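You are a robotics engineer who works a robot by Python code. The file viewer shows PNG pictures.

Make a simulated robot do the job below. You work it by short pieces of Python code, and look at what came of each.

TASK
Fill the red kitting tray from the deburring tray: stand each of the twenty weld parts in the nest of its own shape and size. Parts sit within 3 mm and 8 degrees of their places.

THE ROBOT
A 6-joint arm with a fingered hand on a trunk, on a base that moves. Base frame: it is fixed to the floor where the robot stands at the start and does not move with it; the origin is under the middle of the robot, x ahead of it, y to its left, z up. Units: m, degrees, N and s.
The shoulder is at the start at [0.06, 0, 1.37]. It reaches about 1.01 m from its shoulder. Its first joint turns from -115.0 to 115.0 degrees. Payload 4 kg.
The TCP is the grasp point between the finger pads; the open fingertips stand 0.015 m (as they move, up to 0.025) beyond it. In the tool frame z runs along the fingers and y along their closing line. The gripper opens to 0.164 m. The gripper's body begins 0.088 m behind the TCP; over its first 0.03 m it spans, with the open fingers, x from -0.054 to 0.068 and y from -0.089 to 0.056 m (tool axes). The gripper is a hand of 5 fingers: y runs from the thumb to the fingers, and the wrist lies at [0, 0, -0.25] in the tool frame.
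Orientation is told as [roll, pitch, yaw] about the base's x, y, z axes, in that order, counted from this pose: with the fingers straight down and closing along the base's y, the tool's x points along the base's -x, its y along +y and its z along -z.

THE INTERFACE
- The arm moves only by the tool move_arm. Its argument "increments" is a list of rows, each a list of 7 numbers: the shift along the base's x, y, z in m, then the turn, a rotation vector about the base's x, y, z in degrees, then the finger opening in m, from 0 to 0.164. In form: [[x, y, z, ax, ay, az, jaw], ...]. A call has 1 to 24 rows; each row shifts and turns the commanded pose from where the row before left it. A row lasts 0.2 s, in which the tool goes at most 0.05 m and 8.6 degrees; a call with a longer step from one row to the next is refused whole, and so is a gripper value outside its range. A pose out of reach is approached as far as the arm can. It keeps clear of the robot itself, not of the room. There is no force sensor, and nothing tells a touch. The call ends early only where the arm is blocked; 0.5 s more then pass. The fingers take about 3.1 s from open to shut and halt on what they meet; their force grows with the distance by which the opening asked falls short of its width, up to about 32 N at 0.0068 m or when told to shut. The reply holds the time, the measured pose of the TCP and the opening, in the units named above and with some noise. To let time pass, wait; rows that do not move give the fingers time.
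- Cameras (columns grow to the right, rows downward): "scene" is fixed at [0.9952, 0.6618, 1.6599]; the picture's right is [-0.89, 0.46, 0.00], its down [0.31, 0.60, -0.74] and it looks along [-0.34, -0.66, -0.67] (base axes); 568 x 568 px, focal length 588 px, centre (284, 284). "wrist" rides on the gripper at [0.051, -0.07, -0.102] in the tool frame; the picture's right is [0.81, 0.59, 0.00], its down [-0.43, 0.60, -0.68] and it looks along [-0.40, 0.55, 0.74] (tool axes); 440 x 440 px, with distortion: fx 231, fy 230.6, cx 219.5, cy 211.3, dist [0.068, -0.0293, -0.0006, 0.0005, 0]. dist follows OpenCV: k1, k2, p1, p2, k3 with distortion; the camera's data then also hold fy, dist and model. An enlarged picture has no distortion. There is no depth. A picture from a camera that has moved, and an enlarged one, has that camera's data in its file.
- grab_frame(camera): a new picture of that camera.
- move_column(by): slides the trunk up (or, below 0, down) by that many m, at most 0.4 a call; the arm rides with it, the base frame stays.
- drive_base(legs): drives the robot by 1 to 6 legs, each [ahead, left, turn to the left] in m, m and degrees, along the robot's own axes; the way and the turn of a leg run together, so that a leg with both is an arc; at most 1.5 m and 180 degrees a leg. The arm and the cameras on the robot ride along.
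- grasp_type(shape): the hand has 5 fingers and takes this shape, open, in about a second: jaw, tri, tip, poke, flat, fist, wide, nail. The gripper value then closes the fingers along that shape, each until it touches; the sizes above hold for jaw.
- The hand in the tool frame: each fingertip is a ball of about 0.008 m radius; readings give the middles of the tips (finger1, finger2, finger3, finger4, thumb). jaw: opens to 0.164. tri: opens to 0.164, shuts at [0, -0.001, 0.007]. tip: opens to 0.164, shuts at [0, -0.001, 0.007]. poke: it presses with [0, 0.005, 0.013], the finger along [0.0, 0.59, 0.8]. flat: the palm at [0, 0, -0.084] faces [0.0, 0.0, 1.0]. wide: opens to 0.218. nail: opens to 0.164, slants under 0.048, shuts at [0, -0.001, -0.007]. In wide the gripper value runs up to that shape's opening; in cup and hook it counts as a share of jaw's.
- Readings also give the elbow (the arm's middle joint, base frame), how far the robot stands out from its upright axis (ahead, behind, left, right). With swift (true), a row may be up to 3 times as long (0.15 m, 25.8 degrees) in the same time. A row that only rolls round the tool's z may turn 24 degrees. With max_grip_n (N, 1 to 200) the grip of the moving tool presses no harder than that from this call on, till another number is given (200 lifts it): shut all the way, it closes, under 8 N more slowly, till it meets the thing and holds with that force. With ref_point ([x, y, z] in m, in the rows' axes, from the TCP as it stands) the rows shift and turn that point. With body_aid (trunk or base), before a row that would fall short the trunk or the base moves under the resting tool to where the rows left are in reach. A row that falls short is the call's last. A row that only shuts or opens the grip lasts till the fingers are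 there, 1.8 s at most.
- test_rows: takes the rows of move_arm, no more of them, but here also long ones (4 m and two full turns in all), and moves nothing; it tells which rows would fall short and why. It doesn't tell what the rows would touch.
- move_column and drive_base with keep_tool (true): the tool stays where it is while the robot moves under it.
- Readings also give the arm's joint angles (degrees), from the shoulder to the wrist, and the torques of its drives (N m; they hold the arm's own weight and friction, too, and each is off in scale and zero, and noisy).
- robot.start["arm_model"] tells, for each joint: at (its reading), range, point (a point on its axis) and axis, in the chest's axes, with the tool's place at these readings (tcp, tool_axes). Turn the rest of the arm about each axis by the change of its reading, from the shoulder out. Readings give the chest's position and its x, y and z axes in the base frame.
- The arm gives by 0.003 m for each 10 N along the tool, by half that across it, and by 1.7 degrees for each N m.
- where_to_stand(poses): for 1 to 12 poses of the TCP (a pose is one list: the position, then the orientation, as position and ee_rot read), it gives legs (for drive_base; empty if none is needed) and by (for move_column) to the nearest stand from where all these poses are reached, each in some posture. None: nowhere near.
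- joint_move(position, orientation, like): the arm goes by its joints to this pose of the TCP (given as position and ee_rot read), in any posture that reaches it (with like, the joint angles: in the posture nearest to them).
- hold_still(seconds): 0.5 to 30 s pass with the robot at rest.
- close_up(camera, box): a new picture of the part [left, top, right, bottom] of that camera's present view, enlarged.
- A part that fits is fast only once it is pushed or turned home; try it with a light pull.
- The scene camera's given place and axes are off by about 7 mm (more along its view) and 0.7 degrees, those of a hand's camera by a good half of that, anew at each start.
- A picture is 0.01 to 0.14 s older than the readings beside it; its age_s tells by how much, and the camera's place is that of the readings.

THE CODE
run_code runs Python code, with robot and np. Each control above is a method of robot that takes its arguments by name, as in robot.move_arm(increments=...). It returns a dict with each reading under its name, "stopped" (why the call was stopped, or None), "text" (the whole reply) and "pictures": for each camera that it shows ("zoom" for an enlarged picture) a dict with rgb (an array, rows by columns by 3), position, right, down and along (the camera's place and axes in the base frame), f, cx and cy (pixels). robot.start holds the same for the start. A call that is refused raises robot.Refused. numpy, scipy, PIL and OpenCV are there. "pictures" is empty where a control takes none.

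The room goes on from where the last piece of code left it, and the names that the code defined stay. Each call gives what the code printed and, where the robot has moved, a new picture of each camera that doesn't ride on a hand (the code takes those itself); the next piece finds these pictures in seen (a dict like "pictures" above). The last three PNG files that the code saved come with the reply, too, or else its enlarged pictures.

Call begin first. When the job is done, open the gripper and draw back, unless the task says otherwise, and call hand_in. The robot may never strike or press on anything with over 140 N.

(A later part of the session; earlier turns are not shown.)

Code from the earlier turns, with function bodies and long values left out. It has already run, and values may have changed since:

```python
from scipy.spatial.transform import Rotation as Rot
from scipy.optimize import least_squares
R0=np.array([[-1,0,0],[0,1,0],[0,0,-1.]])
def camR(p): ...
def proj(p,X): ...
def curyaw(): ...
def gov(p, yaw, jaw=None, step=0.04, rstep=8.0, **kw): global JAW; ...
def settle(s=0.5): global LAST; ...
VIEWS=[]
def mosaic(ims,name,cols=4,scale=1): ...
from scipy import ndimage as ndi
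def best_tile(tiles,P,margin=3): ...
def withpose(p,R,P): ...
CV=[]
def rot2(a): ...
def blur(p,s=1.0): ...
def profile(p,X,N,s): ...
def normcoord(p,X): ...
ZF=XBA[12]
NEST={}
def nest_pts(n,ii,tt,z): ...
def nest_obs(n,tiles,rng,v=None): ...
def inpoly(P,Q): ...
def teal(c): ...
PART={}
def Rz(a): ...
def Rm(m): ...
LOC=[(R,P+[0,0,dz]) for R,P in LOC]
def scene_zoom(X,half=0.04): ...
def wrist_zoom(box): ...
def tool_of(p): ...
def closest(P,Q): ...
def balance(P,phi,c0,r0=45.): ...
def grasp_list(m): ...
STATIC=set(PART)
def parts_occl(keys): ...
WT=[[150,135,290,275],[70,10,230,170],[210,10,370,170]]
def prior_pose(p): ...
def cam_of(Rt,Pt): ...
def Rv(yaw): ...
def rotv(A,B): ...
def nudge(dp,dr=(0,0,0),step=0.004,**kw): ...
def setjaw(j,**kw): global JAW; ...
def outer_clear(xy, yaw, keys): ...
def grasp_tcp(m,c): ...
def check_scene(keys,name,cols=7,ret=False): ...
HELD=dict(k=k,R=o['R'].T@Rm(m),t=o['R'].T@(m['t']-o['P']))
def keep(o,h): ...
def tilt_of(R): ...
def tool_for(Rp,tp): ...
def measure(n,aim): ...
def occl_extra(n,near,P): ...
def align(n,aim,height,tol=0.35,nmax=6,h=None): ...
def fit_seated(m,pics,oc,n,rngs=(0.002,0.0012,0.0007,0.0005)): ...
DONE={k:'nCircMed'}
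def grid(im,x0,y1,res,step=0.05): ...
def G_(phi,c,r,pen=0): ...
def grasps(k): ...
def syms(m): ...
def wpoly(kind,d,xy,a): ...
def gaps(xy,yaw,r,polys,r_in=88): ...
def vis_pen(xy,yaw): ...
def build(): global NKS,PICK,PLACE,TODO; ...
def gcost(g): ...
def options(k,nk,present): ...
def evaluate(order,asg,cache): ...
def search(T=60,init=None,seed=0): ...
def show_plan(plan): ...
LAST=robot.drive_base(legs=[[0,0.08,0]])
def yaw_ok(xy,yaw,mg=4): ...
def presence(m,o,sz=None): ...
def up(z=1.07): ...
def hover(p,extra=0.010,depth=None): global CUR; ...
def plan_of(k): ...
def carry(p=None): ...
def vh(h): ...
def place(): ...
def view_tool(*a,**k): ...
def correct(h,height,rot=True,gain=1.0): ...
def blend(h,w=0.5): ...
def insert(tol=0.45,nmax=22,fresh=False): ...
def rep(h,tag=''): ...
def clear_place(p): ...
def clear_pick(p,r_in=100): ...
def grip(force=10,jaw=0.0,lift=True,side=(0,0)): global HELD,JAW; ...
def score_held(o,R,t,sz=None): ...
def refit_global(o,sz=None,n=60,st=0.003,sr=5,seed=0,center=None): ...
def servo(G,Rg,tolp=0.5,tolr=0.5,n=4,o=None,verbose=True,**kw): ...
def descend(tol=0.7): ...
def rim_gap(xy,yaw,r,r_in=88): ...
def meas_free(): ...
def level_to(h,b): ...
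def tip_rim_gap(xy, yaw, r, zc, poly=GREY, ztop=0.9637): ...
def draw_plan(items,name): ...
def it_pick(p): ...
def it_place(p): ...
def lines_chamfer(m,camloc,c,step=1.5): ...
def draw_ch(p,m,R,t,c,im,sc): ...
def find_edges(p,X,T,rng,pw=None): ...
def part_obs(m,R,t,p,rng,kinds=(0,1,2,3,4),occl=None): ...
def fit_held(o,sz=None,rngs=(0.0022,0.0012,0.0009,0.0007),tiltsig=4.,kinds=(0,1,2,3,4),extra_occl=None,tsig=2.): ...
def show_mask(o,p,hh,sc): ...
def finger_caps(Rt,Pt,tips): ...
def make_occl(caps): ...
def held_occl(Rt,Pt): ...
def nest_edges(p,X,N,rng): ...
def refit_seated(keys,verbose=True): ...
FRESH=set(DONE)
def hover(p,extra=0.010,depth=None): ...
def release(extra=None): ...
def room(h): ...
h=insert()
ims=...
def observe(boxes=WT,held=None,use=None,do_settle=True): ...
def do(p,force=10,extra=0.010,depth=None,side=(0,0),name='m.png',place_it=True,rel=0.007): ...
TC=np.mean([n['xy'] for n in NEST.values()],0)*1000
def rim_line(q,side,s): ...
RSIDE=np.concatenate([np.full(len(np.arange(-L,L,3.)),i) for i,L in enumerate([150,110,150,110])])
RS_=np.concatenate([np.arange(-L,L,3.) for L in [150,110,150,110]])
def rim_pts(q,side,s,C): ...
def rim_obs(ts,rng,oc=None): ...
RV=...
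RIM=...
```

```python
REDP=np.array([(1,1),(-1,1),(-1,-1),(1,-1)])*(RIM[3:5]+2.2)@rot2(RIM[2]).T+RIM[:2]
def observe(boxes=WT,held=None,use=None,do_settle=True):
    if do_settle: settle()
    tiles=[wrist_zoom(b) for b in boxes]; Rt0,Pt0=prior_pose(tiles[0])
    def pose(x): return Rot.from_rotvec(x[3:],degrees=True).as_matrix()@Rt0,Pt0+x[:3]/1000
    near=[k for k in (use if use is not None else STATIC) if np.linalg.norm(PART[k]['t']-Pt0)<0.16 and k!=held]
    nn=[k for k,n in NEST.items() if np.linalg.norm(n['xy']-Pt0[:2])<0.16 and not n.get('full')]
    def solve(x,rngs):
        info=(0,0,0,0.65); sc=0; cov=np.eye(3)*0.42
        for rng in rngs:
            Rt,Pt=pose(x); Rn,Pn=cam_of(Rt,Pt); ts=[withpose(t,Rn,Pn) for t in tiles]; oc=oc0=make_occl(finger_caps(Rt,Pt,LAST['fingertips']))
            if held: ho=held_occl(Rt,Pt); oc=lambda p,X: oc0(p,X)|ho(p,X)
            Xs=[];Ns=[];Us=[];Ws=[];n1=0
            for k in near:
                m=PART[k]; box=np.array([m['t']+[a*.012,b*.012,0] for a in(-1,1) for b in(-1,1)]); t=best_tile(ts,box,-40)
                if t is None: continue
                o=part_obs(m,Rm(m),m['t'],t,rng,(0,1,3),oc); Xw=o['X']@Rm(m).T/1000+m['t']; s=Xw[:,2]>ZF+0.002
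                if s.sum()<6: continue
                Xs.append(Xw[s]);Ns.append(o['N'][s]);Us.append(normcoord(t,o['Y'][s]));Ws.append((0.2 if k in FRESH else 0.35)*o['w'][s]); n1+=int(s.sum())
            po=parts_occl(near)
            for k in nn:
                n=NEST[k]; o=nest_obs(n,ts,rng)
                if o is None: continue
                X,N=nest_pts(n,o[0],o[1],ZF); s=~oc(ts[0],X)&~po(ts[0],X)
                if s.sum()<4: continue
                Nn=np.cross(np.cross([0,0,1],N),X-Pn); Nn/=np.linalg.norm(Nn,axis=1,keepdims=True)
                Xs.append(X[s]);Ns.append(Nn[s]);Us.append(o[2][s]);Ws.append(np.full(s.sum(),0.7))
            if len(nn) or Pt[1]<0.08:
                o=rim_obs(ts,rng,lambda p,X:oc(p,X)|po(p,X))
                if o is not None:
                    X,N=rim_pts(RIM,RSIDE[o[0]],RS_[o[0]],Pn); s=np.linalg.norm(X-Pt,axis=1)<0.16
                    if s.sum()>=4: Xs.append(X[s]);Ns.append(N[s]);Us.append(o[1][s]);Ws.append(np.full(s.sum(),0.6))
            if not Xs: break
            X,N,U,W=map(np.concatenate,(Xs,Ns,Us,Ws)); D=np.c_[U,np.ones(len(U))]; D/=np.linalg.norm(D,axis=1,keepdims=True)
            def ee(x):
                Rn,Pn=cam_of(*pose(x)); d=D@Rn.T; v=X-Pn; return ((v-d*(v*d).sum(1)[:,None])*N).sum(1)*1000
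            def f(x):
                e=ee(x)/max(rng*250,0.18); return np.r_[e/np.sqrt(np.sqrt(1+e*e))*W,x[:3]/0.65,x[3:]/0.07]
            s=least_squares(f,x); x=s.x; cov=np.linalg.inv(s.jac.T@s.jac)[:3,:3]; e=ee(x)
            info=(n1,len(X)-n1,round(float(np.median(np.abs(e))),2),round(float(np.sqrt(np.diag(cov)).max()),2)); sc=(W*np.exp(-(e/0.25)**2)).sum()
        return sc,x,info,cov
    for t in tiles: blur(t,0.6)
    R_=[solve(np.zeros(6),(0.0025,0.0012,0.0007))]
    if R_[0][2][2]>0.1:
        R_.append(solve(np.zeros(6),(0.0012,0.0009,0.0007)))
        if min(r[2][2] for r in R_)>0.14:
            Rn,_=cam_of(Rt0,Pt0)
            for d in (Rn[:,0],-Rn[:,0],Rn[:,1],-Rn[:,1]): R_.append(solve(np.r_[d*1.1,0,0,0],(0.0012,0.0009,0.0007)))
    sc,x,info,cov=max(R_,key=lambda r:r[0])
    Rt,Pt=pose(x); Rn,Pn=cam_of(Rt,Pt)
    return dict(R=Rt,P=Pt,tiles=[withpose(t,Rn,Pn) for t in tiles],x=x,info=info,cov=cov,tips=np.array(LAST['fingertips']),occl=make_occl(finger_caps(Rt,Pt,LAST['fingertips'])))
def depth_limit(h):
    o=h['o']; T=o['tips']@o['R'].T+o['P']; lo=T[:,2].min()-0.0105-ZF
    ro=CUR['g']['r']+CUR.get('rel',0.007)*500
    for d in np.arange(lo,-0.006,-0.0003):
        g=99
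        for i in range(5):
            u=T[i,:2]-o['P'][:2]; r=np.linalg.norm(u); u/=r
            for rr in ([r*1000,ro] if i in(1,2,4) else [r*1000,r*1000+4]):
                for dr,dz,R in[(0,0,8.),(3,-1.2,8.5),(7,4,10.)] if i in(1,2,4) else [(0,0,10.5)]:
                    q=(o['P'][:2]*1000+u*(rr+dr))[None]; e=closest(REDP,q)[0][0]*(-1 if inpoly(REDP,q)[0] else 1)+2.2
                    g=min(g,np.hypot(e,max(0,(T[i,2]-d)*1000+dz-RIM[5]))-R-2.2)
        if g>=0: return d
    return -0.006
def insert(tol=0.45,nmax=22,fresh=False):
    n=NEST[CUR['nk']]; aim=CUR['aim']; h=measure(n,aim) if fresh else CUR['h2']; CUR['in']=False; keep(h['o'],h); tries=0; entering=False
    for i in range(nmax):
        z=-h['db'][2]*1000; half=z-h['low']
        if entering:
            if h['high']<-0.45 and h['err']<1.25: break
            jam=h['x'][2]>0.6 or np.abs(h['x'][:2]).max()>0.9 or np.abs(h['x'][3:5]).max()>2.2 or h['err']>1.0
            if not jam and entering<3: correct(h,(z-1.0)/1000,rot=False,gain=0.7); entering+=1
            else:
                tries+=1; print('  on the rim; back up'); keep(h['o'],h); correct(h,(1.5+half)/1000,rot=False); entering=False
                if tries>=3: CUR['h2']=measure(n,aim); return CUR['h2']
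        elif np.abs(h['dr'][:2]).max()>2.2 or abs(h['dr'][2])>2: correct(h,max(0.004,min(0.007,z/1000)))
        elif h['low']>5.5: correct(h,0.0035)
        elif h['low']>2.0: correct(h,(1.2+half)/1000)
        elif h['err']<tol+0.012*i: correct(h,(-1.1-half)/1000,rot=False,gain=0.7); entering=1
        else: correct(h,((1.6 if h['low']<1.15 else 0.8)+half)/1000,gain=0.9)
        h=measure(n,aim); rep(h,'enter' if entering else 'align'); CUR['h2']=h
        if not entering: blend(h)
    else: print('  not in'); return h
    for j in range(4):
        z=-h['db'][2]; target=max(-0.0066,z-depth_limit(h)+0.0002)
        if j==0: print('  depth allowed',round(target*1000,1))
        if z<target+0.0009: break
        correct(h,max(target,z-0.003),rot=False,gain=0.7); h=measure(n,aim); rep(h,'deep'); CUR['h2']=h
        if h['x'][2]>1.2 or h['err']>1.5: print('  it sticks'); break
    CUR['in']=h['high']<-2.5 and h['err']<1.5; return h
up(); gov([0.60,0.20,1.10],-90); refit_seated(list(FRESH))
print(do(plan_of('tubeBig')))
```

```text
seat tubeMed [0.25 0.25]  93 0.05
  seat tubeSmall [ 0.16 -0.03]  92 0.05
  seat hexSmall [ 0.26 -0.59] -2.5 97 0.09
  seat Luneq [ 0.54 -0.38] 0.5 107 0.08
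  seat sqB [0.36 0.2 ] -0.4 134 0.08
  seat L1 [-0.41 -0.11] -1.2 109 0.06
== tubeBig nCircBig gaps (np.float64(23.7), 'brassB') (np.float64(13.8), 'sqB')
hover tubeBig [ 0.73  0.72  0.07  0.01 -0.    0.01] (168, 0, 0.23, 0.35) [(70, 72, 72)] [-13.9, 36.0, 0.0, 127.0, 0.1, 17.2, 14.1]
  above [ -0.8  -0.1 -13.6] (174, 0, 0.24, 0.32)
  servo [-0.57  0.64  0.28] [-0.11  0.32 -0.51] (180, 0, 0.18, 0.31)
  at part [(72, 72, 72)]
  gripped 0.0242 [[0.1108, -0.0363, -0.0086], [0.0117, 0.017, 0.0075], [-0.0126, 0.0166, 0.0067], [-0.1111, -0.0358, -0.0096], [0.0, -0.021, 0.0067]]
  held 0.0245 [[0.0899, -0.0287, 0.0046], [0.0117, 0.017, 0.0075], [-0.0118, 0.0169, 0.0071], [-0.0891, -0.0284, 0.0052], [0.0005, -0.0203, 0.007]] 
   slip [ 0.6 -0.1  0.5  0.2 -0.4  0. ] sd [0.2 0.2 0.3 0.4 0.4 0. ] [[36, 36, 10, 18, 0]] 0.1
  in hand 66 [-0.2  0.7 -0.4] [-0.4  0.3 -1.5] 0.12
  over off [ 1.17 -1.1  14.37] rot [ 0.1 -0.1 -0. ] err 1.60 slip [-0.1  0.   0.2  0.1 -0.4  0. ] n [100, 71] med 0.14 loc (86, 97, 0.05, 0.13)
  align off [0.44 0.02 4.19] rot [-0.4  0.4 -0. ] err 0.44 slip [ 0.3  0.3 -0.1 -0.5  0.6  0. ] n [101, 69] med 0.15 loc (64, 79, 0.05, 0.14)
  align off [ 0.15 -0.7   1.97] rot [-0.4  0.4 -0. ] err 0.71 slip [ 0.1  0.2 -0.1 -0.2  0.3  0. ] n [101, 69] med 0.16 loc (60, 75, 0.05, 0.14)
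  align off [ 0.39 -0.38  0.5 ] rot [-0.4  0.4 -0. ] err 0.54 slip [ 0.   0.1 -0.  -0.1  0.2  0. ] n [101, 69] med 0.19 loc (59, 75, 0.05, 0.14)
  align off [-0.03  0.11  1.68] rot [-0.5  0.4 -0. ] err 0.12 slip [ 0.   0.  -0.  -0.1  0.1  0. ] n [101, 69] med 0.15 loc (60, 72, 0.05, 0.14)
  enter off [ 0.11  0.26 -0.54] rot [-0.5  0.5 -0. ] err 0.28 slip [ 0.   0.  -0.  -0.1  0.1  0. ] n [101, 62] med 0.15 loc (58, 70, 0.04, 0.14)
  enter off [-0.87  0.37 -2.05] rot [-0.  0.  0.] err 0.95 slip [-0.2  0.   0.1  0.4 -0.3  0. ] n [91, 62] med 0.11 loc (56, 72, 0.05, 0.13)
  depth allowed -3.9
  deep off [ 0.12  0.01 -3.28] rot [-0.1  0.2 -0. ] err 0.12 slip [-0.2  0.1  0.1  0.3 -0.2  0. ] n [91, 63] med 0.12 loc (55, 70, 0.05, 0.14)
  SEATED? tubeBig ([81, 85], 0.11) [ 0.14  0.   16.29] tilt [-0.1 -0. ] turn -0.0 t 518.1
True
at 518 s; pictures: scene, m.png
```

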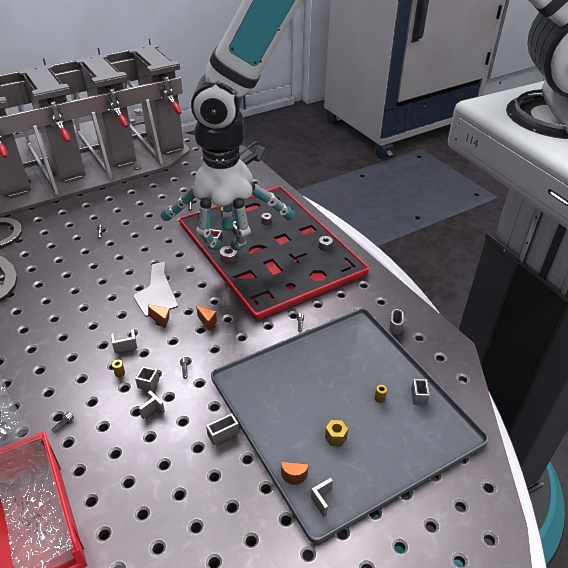

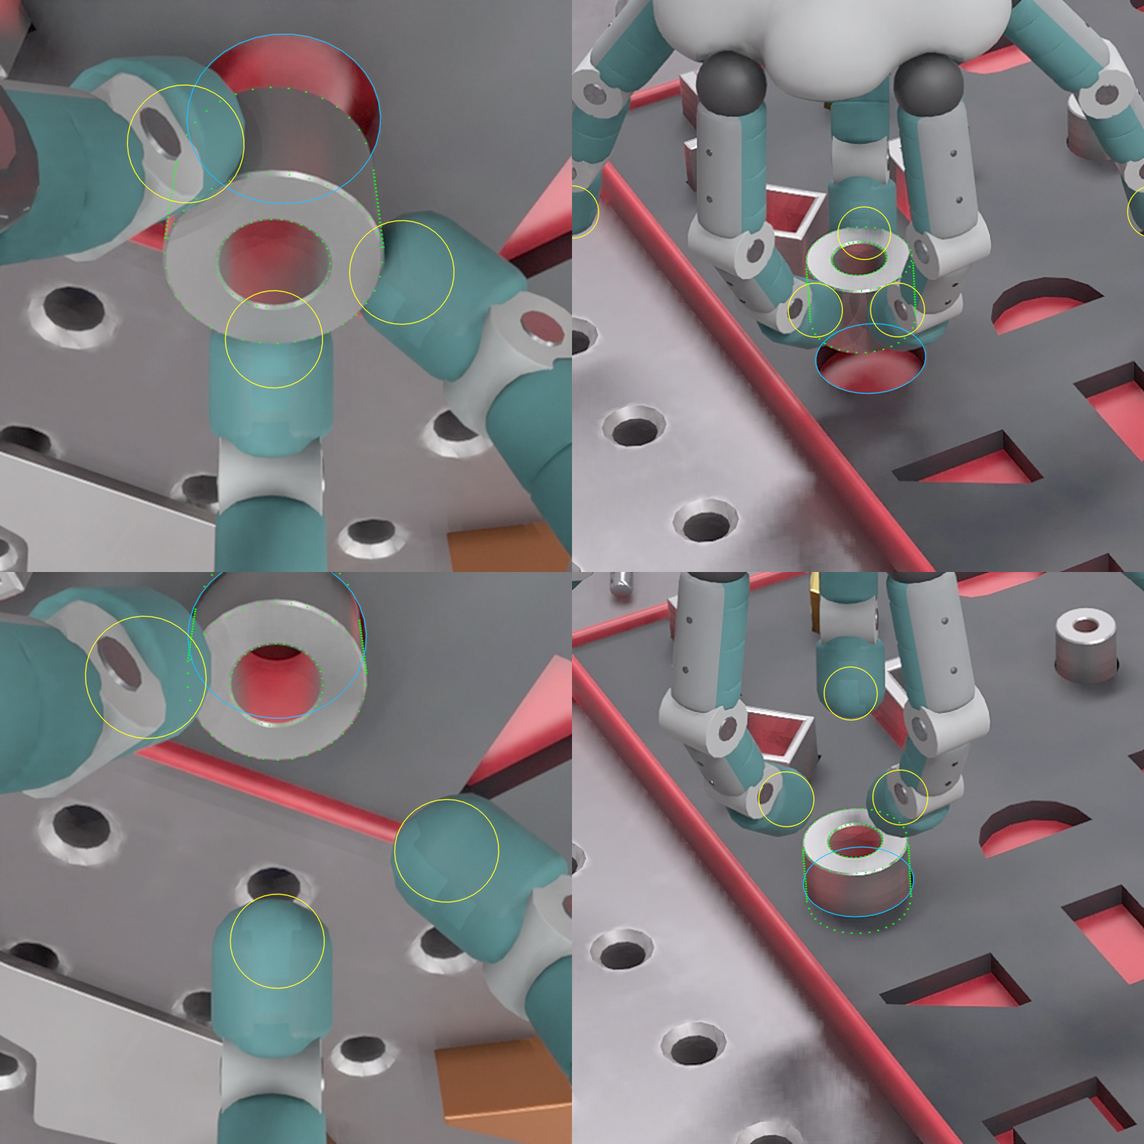

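```python
print(do(plan_of('sqA'),extra=0.009))
```

```text
== sqA nSqA gaps (np.float64(8.4), 'brassA') (np.float64(13.1), 'tubeSmall')
hover sqA [ 0.98  0.37 -0.61  0.01  0.   -0.01] (248, 0, 0.16, 0.27) [(87, 89, 104)] [4.3, 63.0, 0.0, 68.7, -0.4, 48.3, 39.0]
  seat tubeBig [ 0.14 -0.15]  93 0.05
  above [ -0.6  -0.4 -13.3] (299, 0, 0.18, 0.25)
  servo [-0.17 -0.19  0.01] [-0.06 -0.07  0.01] (269, 0, 0.15, 0.23)
  at part [(102, 104, 104)]
  gripped 0.0232 [[0.1026, -0.0338, -0.0026], [0.0109, 0.017, 0.0071], [-0.011, 0.0165, 0.006], [-0.1006, -0.0327, -0.0007], [-0.0005, -0.0189, 0.0069]]
  held 0.0224 [[0.089, -0.0294, 0.0054], [0.0125, 0.0161, 0.0071], [-0.0115, 0.0159, 0.0052], [-0.0956, -0.0312, 0.0033], [0.0001, -0.0199, 0.0073]] 
   slip [-0.6  0.9  0.9 -0.6 -1.1 -0. ] sd [0.1 0.2 0.3 0.3 0.3 0.3] [[60, 44, 20, 17, 14]] 0.15
  in hand 112 [ 0.2 -1.  -0.9] [-1.2  0.3 -0. ] 0.13
  over off [-0.75 -1.89 15.79] rot [ 0.5 -0.9  0.3] err 2.12 slip [ 0.4 -0.3 -0.3 -0.1  0.3  0.4] n [150, 102] med 0.14 loc (45, 179, 0.04, 0.09)
  align off [0.42 1.04 2.88] rot [ 0.5 -0.4  0.8] err 1.34 slip [0.3 0.1 0.1 0.  0.5 0.5] n [150, 104] med 0.14 loc (37, 160, 0.03, 0.09)
  align off [-0.1  -0.07  2.48] rot [ 0.5 -0.3 -0.1] err 0.17 slip [ 0.   0.2  0.2 -0.1  0.3  0.2] n [149, 107] med 0.14 loc (33, 158, 0.03, 0.09)
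  align off [-0.25 -0.85  0.69] rot [ 0.6 -0.1 -0.4] err 1.00 slip [ 0.1  0.  -0.   0.1  0.3 -0.1] n [150, 106] med 0.14 loc (29, 166, 0.04, 0.09)
  align off [0.23 0.77 1.42] rot [ 0.5 -0.3 -0.1] err 0.84 slip [ 0.   0.  -0.  -0.  -0.   0.2] n [150, 106] med 0.14 loc (30, 159, 0.03, 0.09)
  align off [-0.04  0.01  1.44] rot [ 0.5 -0.2 -0.2] err 0.11 slip [0.  0.  0.  0.1 0.1 0. ] n [149, 107] med 0.14 loc (30, 150, 0.03, 0.09)
  enter off [-0.35 -0.46 -2.65] rot [-0.4  1.2 -0.5] err 0.72 slip [ 1.   0.1 -0.3 -0.9  1.4 -0.2] n [147, 92] med 0.15 loc (20, 150, 0.03, 0.09)
  depth allowed -6.6
  deep off [ 0.09 -0.59 -4.26] rot [-1.1  1.  -0.6] err 0.75 slip [ 1.   0.1 -0.3 -1.7  1.2 -0.4] n [132, 91] med 0.15 loc (16, 149, 0.03, 0.09)
  deep off [ 0.   -0.29 -7.55] rot [-1.4  0.9 -0.7] err 0.48 slip [ 1.   0.  -0.3 -2.   1.1 -0.5] n [126, 88] med 0.14 loc (9, 146, 0.02, 0.09)
  SEATED? sqA ([93, 95], 0.1) [-0.23  0.68 16.21] tilt [-0.3 -0. ] turn 0.6 t 553.4
True
at 553 s; pictures: scene, m.png
```

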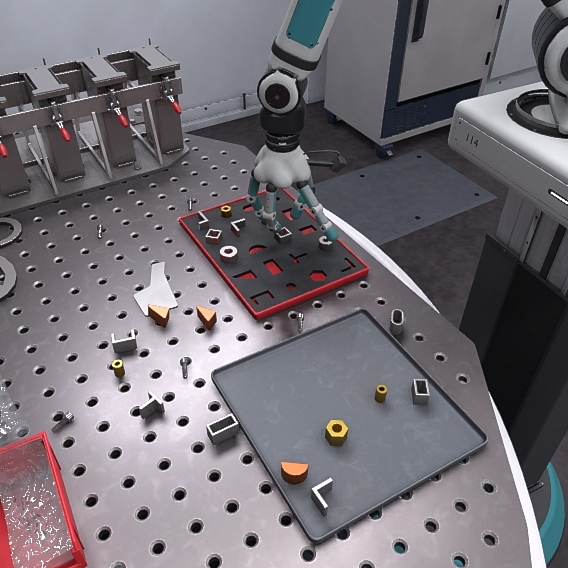

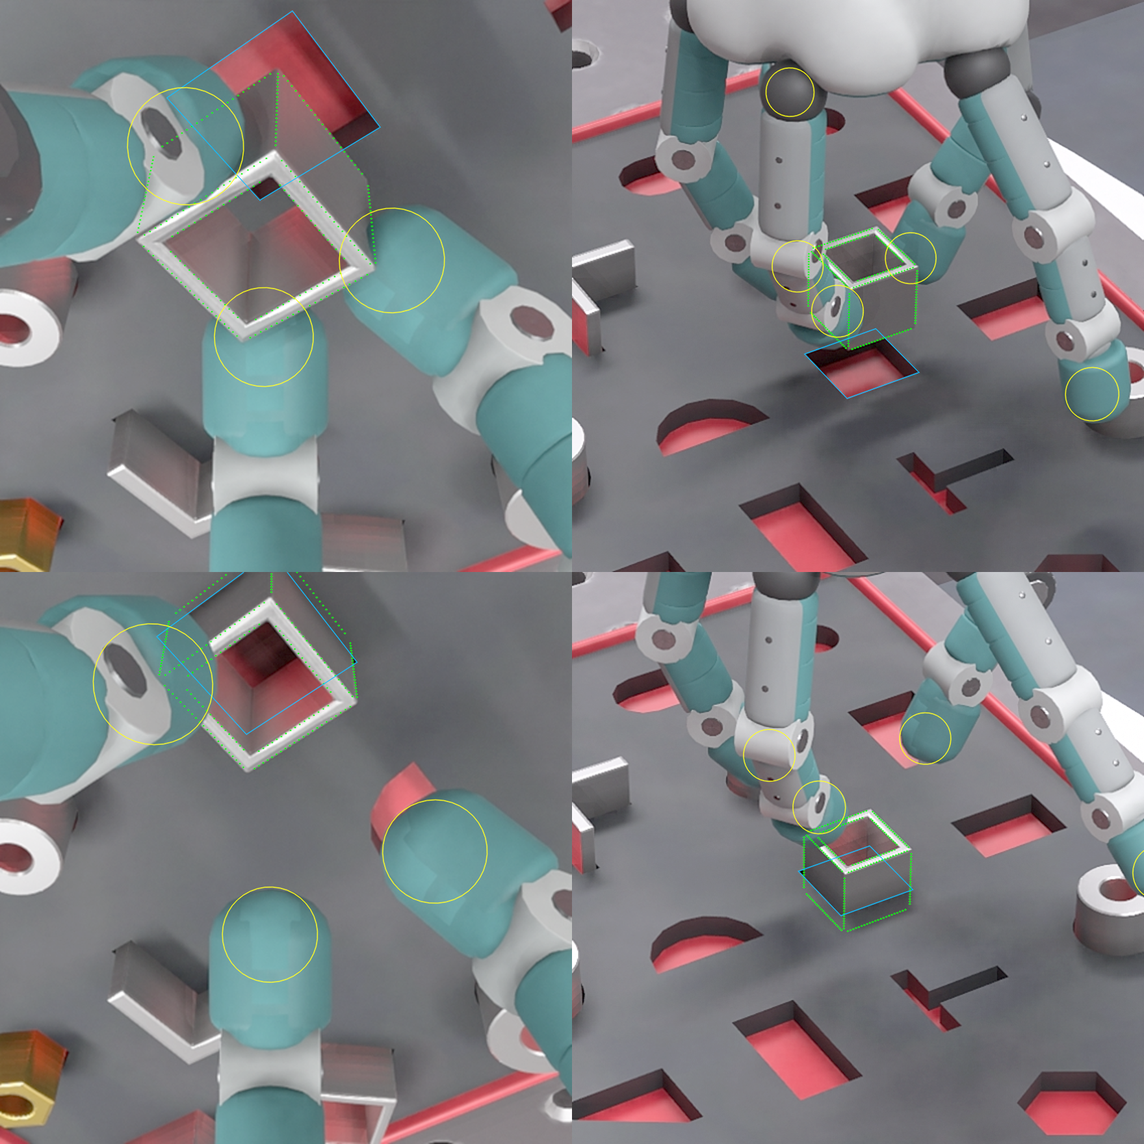

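```python
p=plan_of('oval'); up(); d=np.array([0.510,0.143,1.07])-LAST['position']
t=robot.test_rows(increments=[[*d,0,0,p['yaw']-curyaw(),0.04],[0,0,-0.095,0,0,0,0.04]])['text']; print(t)
if t.startswith('every'): print(do(p,extra=0.008,depth=0.005))
```

```text
would fall short: row 1, 2 (row 1: joint 3 at its end (1 is at the shoulder); short by 0.106 m and 42.0 degrees; the last pose is in reach with the trunk moved by 0.05 m; with body_aid the robot looks for a place from which the rows are in reach)
fingertips at the last pose, as now bent (base frame): [[0.629, 0.129, 0.986], [0.517, 0.117, 0.967], [0.489, 0.13, 0.967], [0.425, 0.223, 0.985], [0.523, 0.167, 0.967]]
at 555 s; pictures: scene
```

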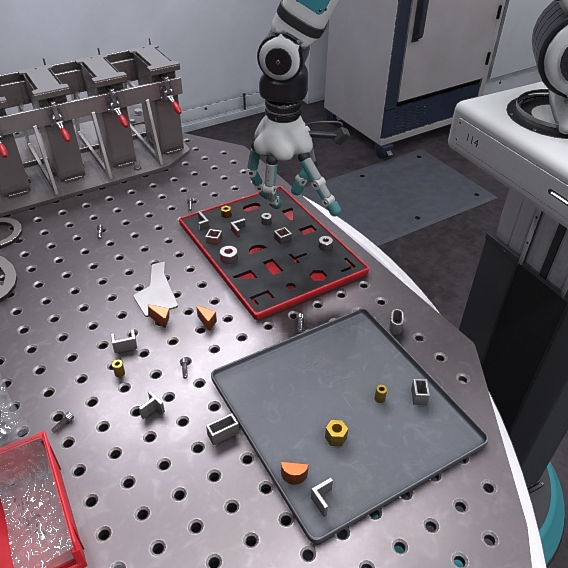

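```python
gov([0.68,-0.05,1.10],-100)
LAST=robot.drive_base(legs=[[-0.07,0,0]]); print(LAST['stopped'],LAST['robot x, y, heading']); SH=np.array(LAST['robot x, y, heading'][:2])+[0.06,0]
d=np.array([0.510,0.143,1.07])-LAST['position']
t=robot.test_rows(increments=[[*d,0,0,p['yaw']-curyaw(),0.04],[0,0,-0.095,0,0,0,0.04]])['text']; print(t)
if t.startswith('every'): print(do(p,extra=0.008,depth=0.005))
```

```text
None [0.1296, 0.1204, 0.4]
every row is in reach
fingertips at the last pose, as now bent (base frame): [[0.629, 0.128, 0.987], [0.517, 0.116, 0.969], [0.489, 0.13, 0.969], [0.426, 0.223, 0.987], [0.523, 0.166, 0.969]]
== oval nOval gaps (np.float64(87.8), 'rectSmall') (np.float64(12.5), 'hexSmall')
hover oval [-0.17  0.35  0.06  0.    0.   -0.  ] (76, 0, 0.14, 0.51) [(59, 64, 64)] [-3.7, 32.0, 0.0, 138.7, 1.5, 9.4, 117.7]
  seat sqA [-0.29  0.62] 0.4 134 0.06
  above [ -0.4  -0.1 -13.9] (76, 0, 0.14, 0.5)
  servo [-0.11 -0.32  0.15] [ 0.13  0.07 -0.13] (76, 0, 0.13, 0.47)
  at part [(64, 64, 64)]
  gripped 0.0313 [[0.1044, -0.0333, -0.0053], [0.0131, 0.0182, 0.006], [-0.0138, 0.0166, 0.0063], [-0.1053, -0.0339, -0.0045], [-0.0004, -0.0224, 0.0061]]
  held 0.0299 [[0.089, -0.0287, 0.0051], [0.0131, 0.0182, 0.006], [-0.013, 0.0183, 0.0054], [-0.0887, -0.0293, 0.0055], [0.0007, -0.0205, 0.0058]] 
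   slip [ 1.7  0.6 -1.5 -1.3  2.1 -6. ] sd [0.5 0.3 0.8 0.8 0.6 0.5] [[26, 26, 11, 14, 0]] 0.14
  in hand 57 [0.5 0.9 2. ] [ 5.2 -6.1  6.8] 0.11
  doubtful grip
False
at 571 s; pictures: scene, m.png
```

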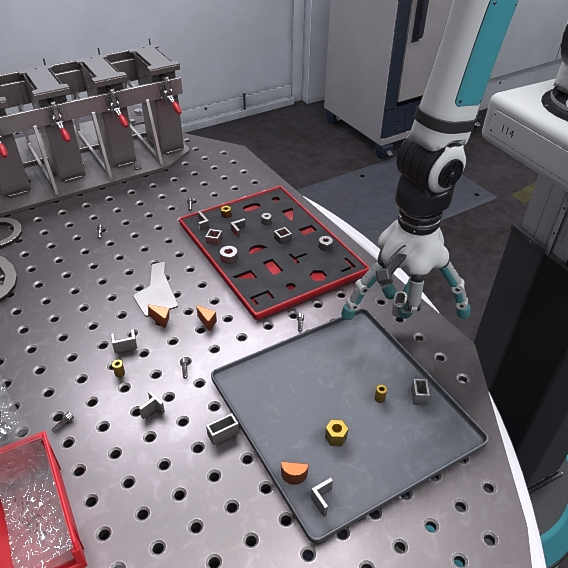

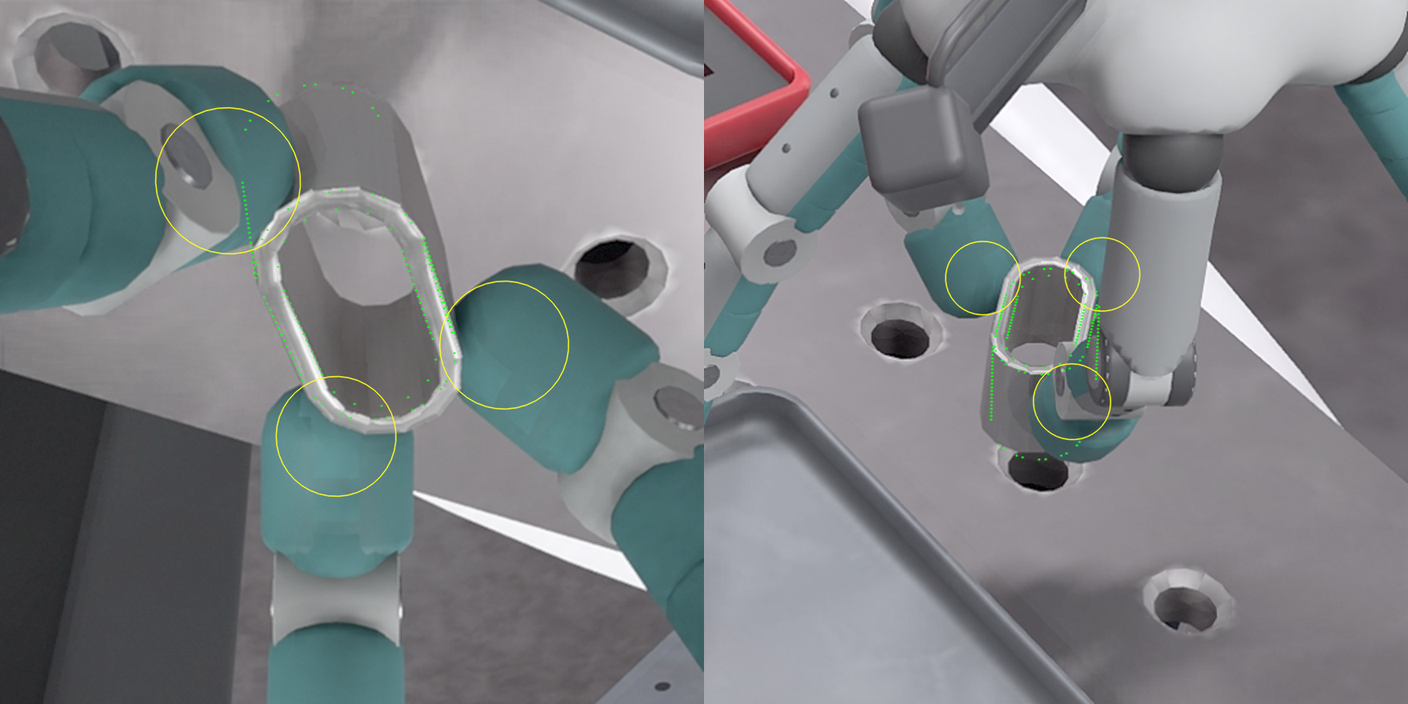

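```python
def samples(P,step=1.5,end=0.8):
    ii=[];tt=[]
    for i in range(len(P)):
        L=np.linalg.norm(P[(i+1)%len(P)]-P[i]); e=end if L>6.5 else min(end,0.7)
        if L<2*e+1.6: ts=[0.5]
        else: n=max(1,int(round((L-2*e)/step))); ts=(e+(np.arange(n)+.5)/n*(L-2*e))/L
        ii+=[i]*len(ts); tt+=list(ts)
    return np.array(ii),np.array(tt)
m=PART['oval']; gov([0.60,-0.10,1.07],-95,step=0.03); gov([0.60,-0.14,1.04],-95,step=0.02)
o=observe(held='oval'); sz=scene_zoom(o['P']-[0,0,0.012],0.04)
HELD['R']=R0.T@Rz(-102-7); HELD['t']=np.array([0.002,-0.0005,0.002])
h=refit_global(o,sz,n=50,st=0.0015,sr=3); print(h['score'],h['med'],h['n'],HELD['t']*1000,np.round(Rot.from_matrix(HELD['R']@(R0.T@Rz(-102)).T).as_rotvec(degrees=True),1),o['tips'],o['info'])
CUR['keep']=False
mosaic(view_tool(o,m,h['R'],h['t'],sz=sz),'m.png',2)
```

```text
154.21415452874737 0.13 [[55, 32, 23, 14, 0], [42, 28, 21, 13, 0]] [2.5831 0.7928 0.8559] [-0.7  2.   8.5] [[ 0.089  -0.0287  0.0051]
 [ 0.0131  0.0182  0.006 ]
 [-0.013   0.0183  0.0054]
 [-0.0887 -0.0293  0.0055]
 [ 0.0006 -0.022   0.0058]] (302, 296, 0.06, 0.07)
at 577 s; pictures: scene, m.png
```

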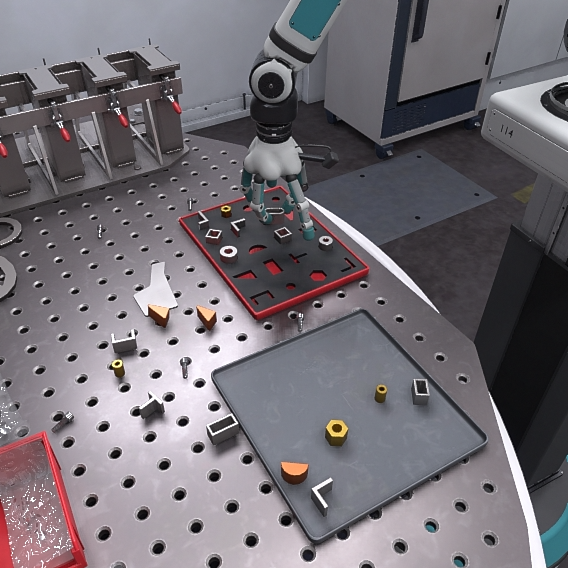

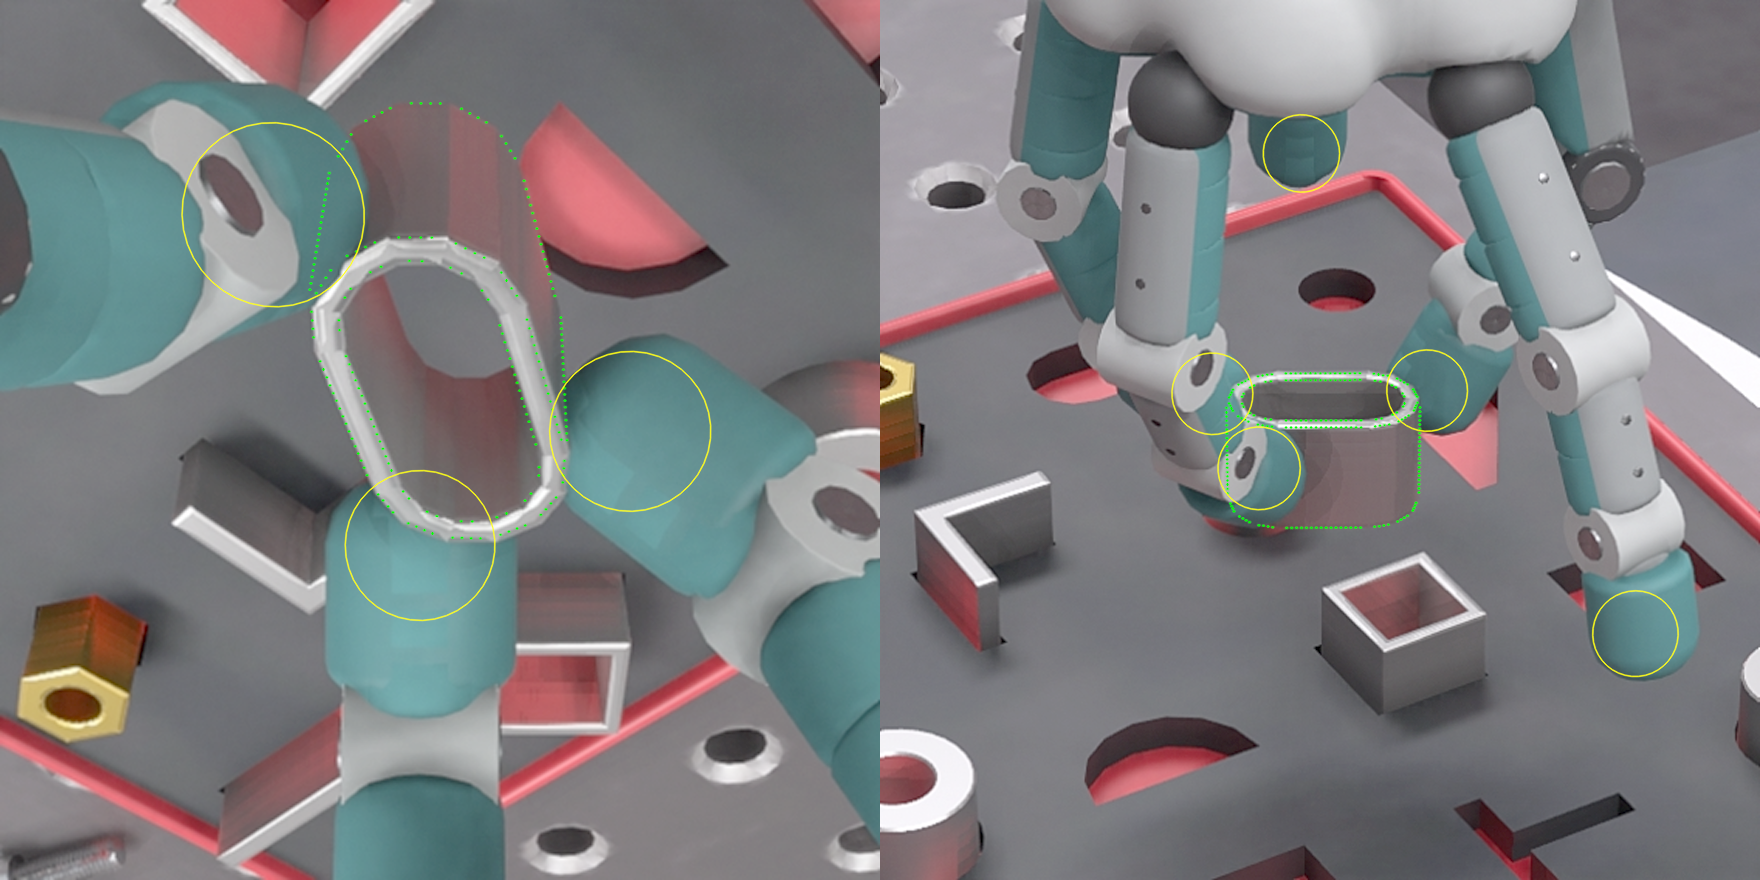

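```python
def replan_from_held():
    M=R0@HELD['R']; phi=-np.degrees(np.arctan2(M[1,0]-M[0,1],M[0,0]+M[1,1])); d=(phi-CUR['g']['phi']+180)%360-180
    if PART[CUR['k']]['kind']=='circ': return
    c=-(HELD['R'].T@HELD['t'])[:2]*1000
    CUR['g']=dict(CUR['g'],phi=CUR['g']['phi']+d,c=c); CUR['yaw2']+=d; print('  yaw2',round(CUR['yaw2'],1),'gap',clear_place(CUR))
replan_from_held()
if clear_place(CUR)[0]>4: mosaic(place(),'m.png',2,0.65)
```

```text
yaw2 -65.1 gap (np.float64(8.2), 'hexSmall')
  over off [ 0.74 -2.17 14.92] rot [ 2.2 -0.9 -0.5] err 2.47 slip [-0.1  0.1  0.2 -0.1 -0.7 -0.4] n [125, 87] med 0.14 loc (178, 142, 0.06, 0.1)
  align off [-0.2  -0.14  4.39] rot [ 0.3 -0.6 -0. ] err 0.24 slip [-0.  -0.  -0.1  0.   0.2  0. ] n [124, 82] med 0.14 loc (71, 126, 0.05, 0.11)
  align off [0.52 0.2  1.37] rot [ 0.1 -1.1  0.1] err 0.58 slip [-0.2  0.  -0.  -0.2 -0.4  0.1] n [124, 85] med 0.14 loc (71, 122, 0.04, 0.1)
  align off [-0.01 -0.05  2.09] rot [-0.  -1.2  0.2] err 0.10 slip [-0.1  0.   0.  -0.2 -0.4  0.1] n [124, 84] med 0.11 loc (71, 115, 0.05, 0.11)
  enter off [-0.46 -0.19 -2.04] rot [-0.9 -1.3  0.5] err 0.62 slip [ 0.1  0.3  0.  -1.  -0.2  0.4] n [102, 61] med 0.15 loc (64, 114, 0.04, 0.11)
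  depth allowed -6.6
  deep off [-0.22 -0.42 -4.31] rot [-0.9 -1.5  0.3] err 0.57 slip [-0.   0.3  0.1 -1.  -0.4  0.2] n [102, 56] med 0.15 loc (69, 114, 0.04, 0.11)
  deep off [-0.41  0.64 -6.52] rot [-0.8 -1.5  0.3] err 0.87 slip [ 0.   0.3  0.1 -0.9 -0.5  0.2] n [98, 59] med 0.15 loc (70, 114, 0.04, 0.1)
  SEATED? oval ([108, 90], 0.13) [-0.56  0.67 16.17] tilt [-0.7 -0.4] turn 0.4 t 593.9
at 594 s; pictures: scene, m.png
```

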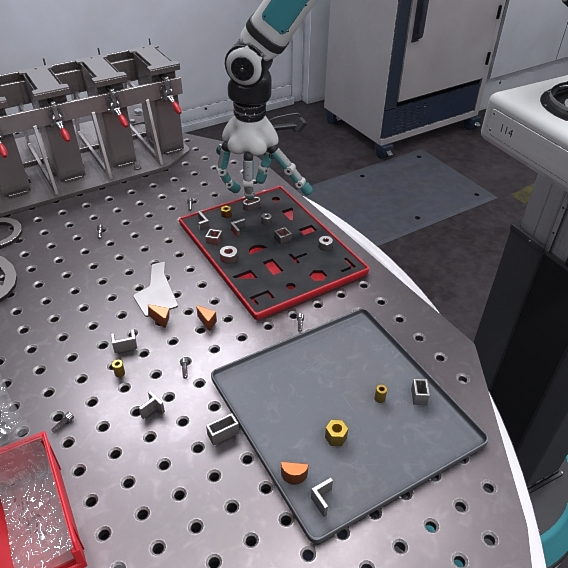

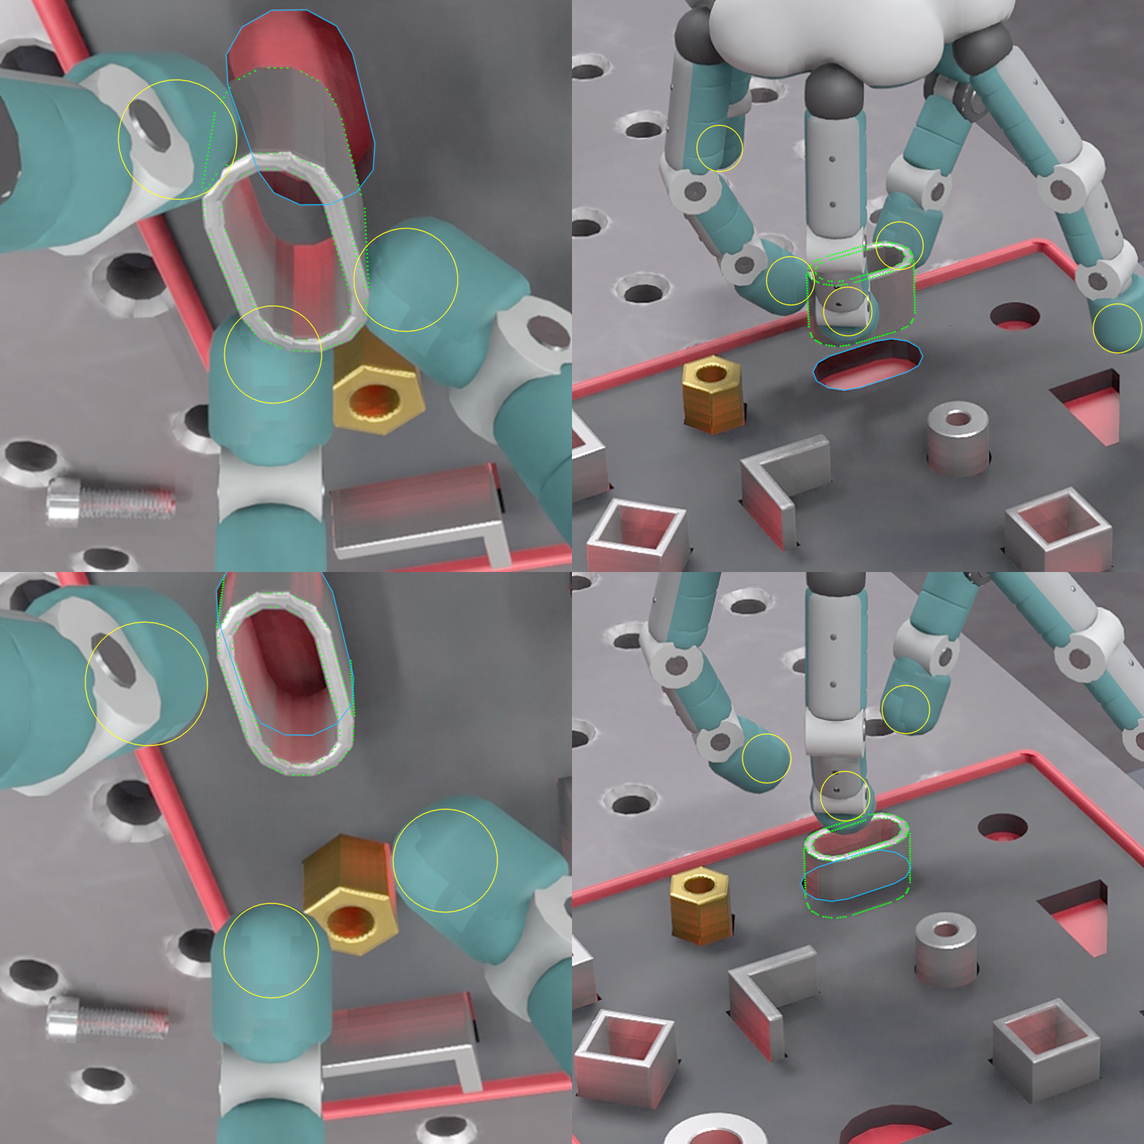

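```python
p=plan_of('halfround'); print(yaw_ok(PART['halfround']['t'],p['yaw']),yaw_ok(NEST['nHalf']['xy'],p['yaw2']))
print(do(p,extra=0.009))
```

```text
-211.94912856072 4.25154693508307
== halfround nHalf gaps (np.float64(13.5), 'L2') (np.float64(8.8), 'sqA')
hover halfround [ 0.44 -0.5  -0.34 -0.   -0.01 -0.01] (82, 0, 0.05, 0.39) [(36, 39, 46)] [-17.1, 58.6, 0.0, 77.4, 0.1, 43.8, 139.2]
  above [  0.6   0.8 -14.1] (84, 0, 0.13, 0.39)
  servo [ 0.22 -1.05 -0.76] [-0.01  0.02 -0.03] (75, 0, 0.13, 0.44)
  servo [0.33 0.8  1.43] [-0.01  0.02 -0.05] (62, 0, 0.18, 0.45)
  servo [ 0.05 -0.87 -0.51] [ 0.02 -0.    0.02] (75, 0, 0.14, 0.44)
  servo [-0.66  0.07 -0.02] [-0.01  0.05 -0.06] (62, 0, 0.13, 0.44)
  at part [(45, 46, 46)]
  gripped 0.0183 [[0.1027, -0.0321, -0.0014], [0.0085, 0.013, 0.0062], [-0.0076, 0.0126, 0.0062], [-0.1031, -0.0326, -0.0022], [0.0, -0.016, 0.0062]]
  held 0.0175 [[0.0956, -0.031, 0.0024], [0.0083, 0.0118, 0.0054], [-0.0094, 0.0116, 0.0061], [-0.0901, -0.0286, 0.0055], [0.0004, -0.0167, 0.0058]] 
   slip [ 0.7  1.4  0.5 -0.3  0.5  1.1] sd [0.3 0.2 0.4 0.6 0.6 0.5] [[46, 0, 10, 21, 0]] 0.11
  in hand 64 [-0.2 -1.4 -0.4] [-0.5 -0.2 -1.2] 0.13
  over off [ 0.73 -1.6  14.84] rot [-1.9  0.6  1.6] err 2.18 slip [ 0.2  1.  -0.2 -2.4  1.   0.3] n [75, 42] med 0.08 loc (203, 123, 0.09, 0.13)
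  align off [ 0.21 -0.05  3.42] rot [-0.4  0.7  0.2] err 0.24 slip [ 0.   0.1  0.1 -0.6 -0.1  0.1] n [76, 40] med 0.1 loc (193, 100, 0.09, 0.12)
  align off [ 0.04 -0.74  1.44] rot [-0.6  0.2 -0.5] err 0.89 slip [ 0.   0.  -0.2 -0.4 -0.6 -0.5] n [76, 45] med 0.13 loc (190, 87, 0.09, 0.12)
  align off [0.68 0.43 1.01] rot [-0.3  0.2 -0.6] err 0.97 slip [ 0.  -0.1 -0.1  0.1 -0.3 -0.4] n [76, 45] med 0.11 loc (191, 100, 0.09, 0.12)
  align off [-1.21 -1.7   1.55] rot [-3.5  0.9  0.6] err 2.30 slip [-0.   0.3 -0.2 -3.2  0.6  0.5] n [76, 42] med 0.13 loc (202, 95, 0.1, 0.12)
  align off [0.79 1.82 4.62] rot [ 3.3  0.3 -0.5] err 2.13 slip [ 0.1  0.  -0.   1.5 -0.3 -0.6] n [76, 49] med 0.11 loc (206, 126, 0.1, 0.13)
  align off [ 0.01 -0.56  4.86] rot [ 0.3 -0.3 -0.1] err 0.61 slip [-0.1 -0.1  0.   1.  -0.3  0. ] n [76, 46] med 0.12 loc (205, 109, 0.09, 0.12)
  align off [-0.55  0.67  1.7 ] rot [0.5 0.  0.2] err 0.92 slip [ 0.  -0.3  0.2  0.7  0.1  0.3] n [76, 46] med 0.11 loc (193, 101, 0.09, 0.12)
  align off [0.4  0.39 0.41] rot [0.6 0.1 0.1] err 0.59 slip [-0.  -0.2  0.   0.5  0.1  0.1] n [76, 46] med 0.11 loc (190, 104, 0.09, 0.12)
  align off [ 0.15 -0.49  1.16] rot [0.3 0.  0.3] err 0.59 slip [ 0.  -0.1  0.1 -0.   0.1  0.2] n [76, 45] med 0.11 loc (199, 87, 0.09, 0.12)
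  align off [ 0.27 -0.27  1.88] rot [0.7 0.1 0.2] err 0.43 slip [ 0.  -0.  -0.1  0.3  0.1  0.1] n [76, 44] med 0.11 loc (202, 92, 0.12, 0.12)
  enter off [-0.45  0.4  -0.98] rot [ 0.5 -0.1 -0.1] err 0.62 slip [-0.1 -0.1 -0.1 -0.  -0.1 -0.2] n [67, 36] med 0.11 loc (191, 98, 0.08, 0.11)
  depth allowed -4.5
  deep off [ 0.05  0.98 -4.87] rot [ 1.5 -0.2  0.1] err 0.99 slip [-0.  -0.1 -0.1  1.1 -0.3 -0.1] n [63, 29] med 0.15 loc (184, 82, 0.09, 0.12)
  SEATED? halfround ([47, 66], 0.08) [ 0.76  0.27 15.79] tilt [0.4 0.1] turn 0.4 t 641.5
True
at 642 s; pictures: scene, m.png
```

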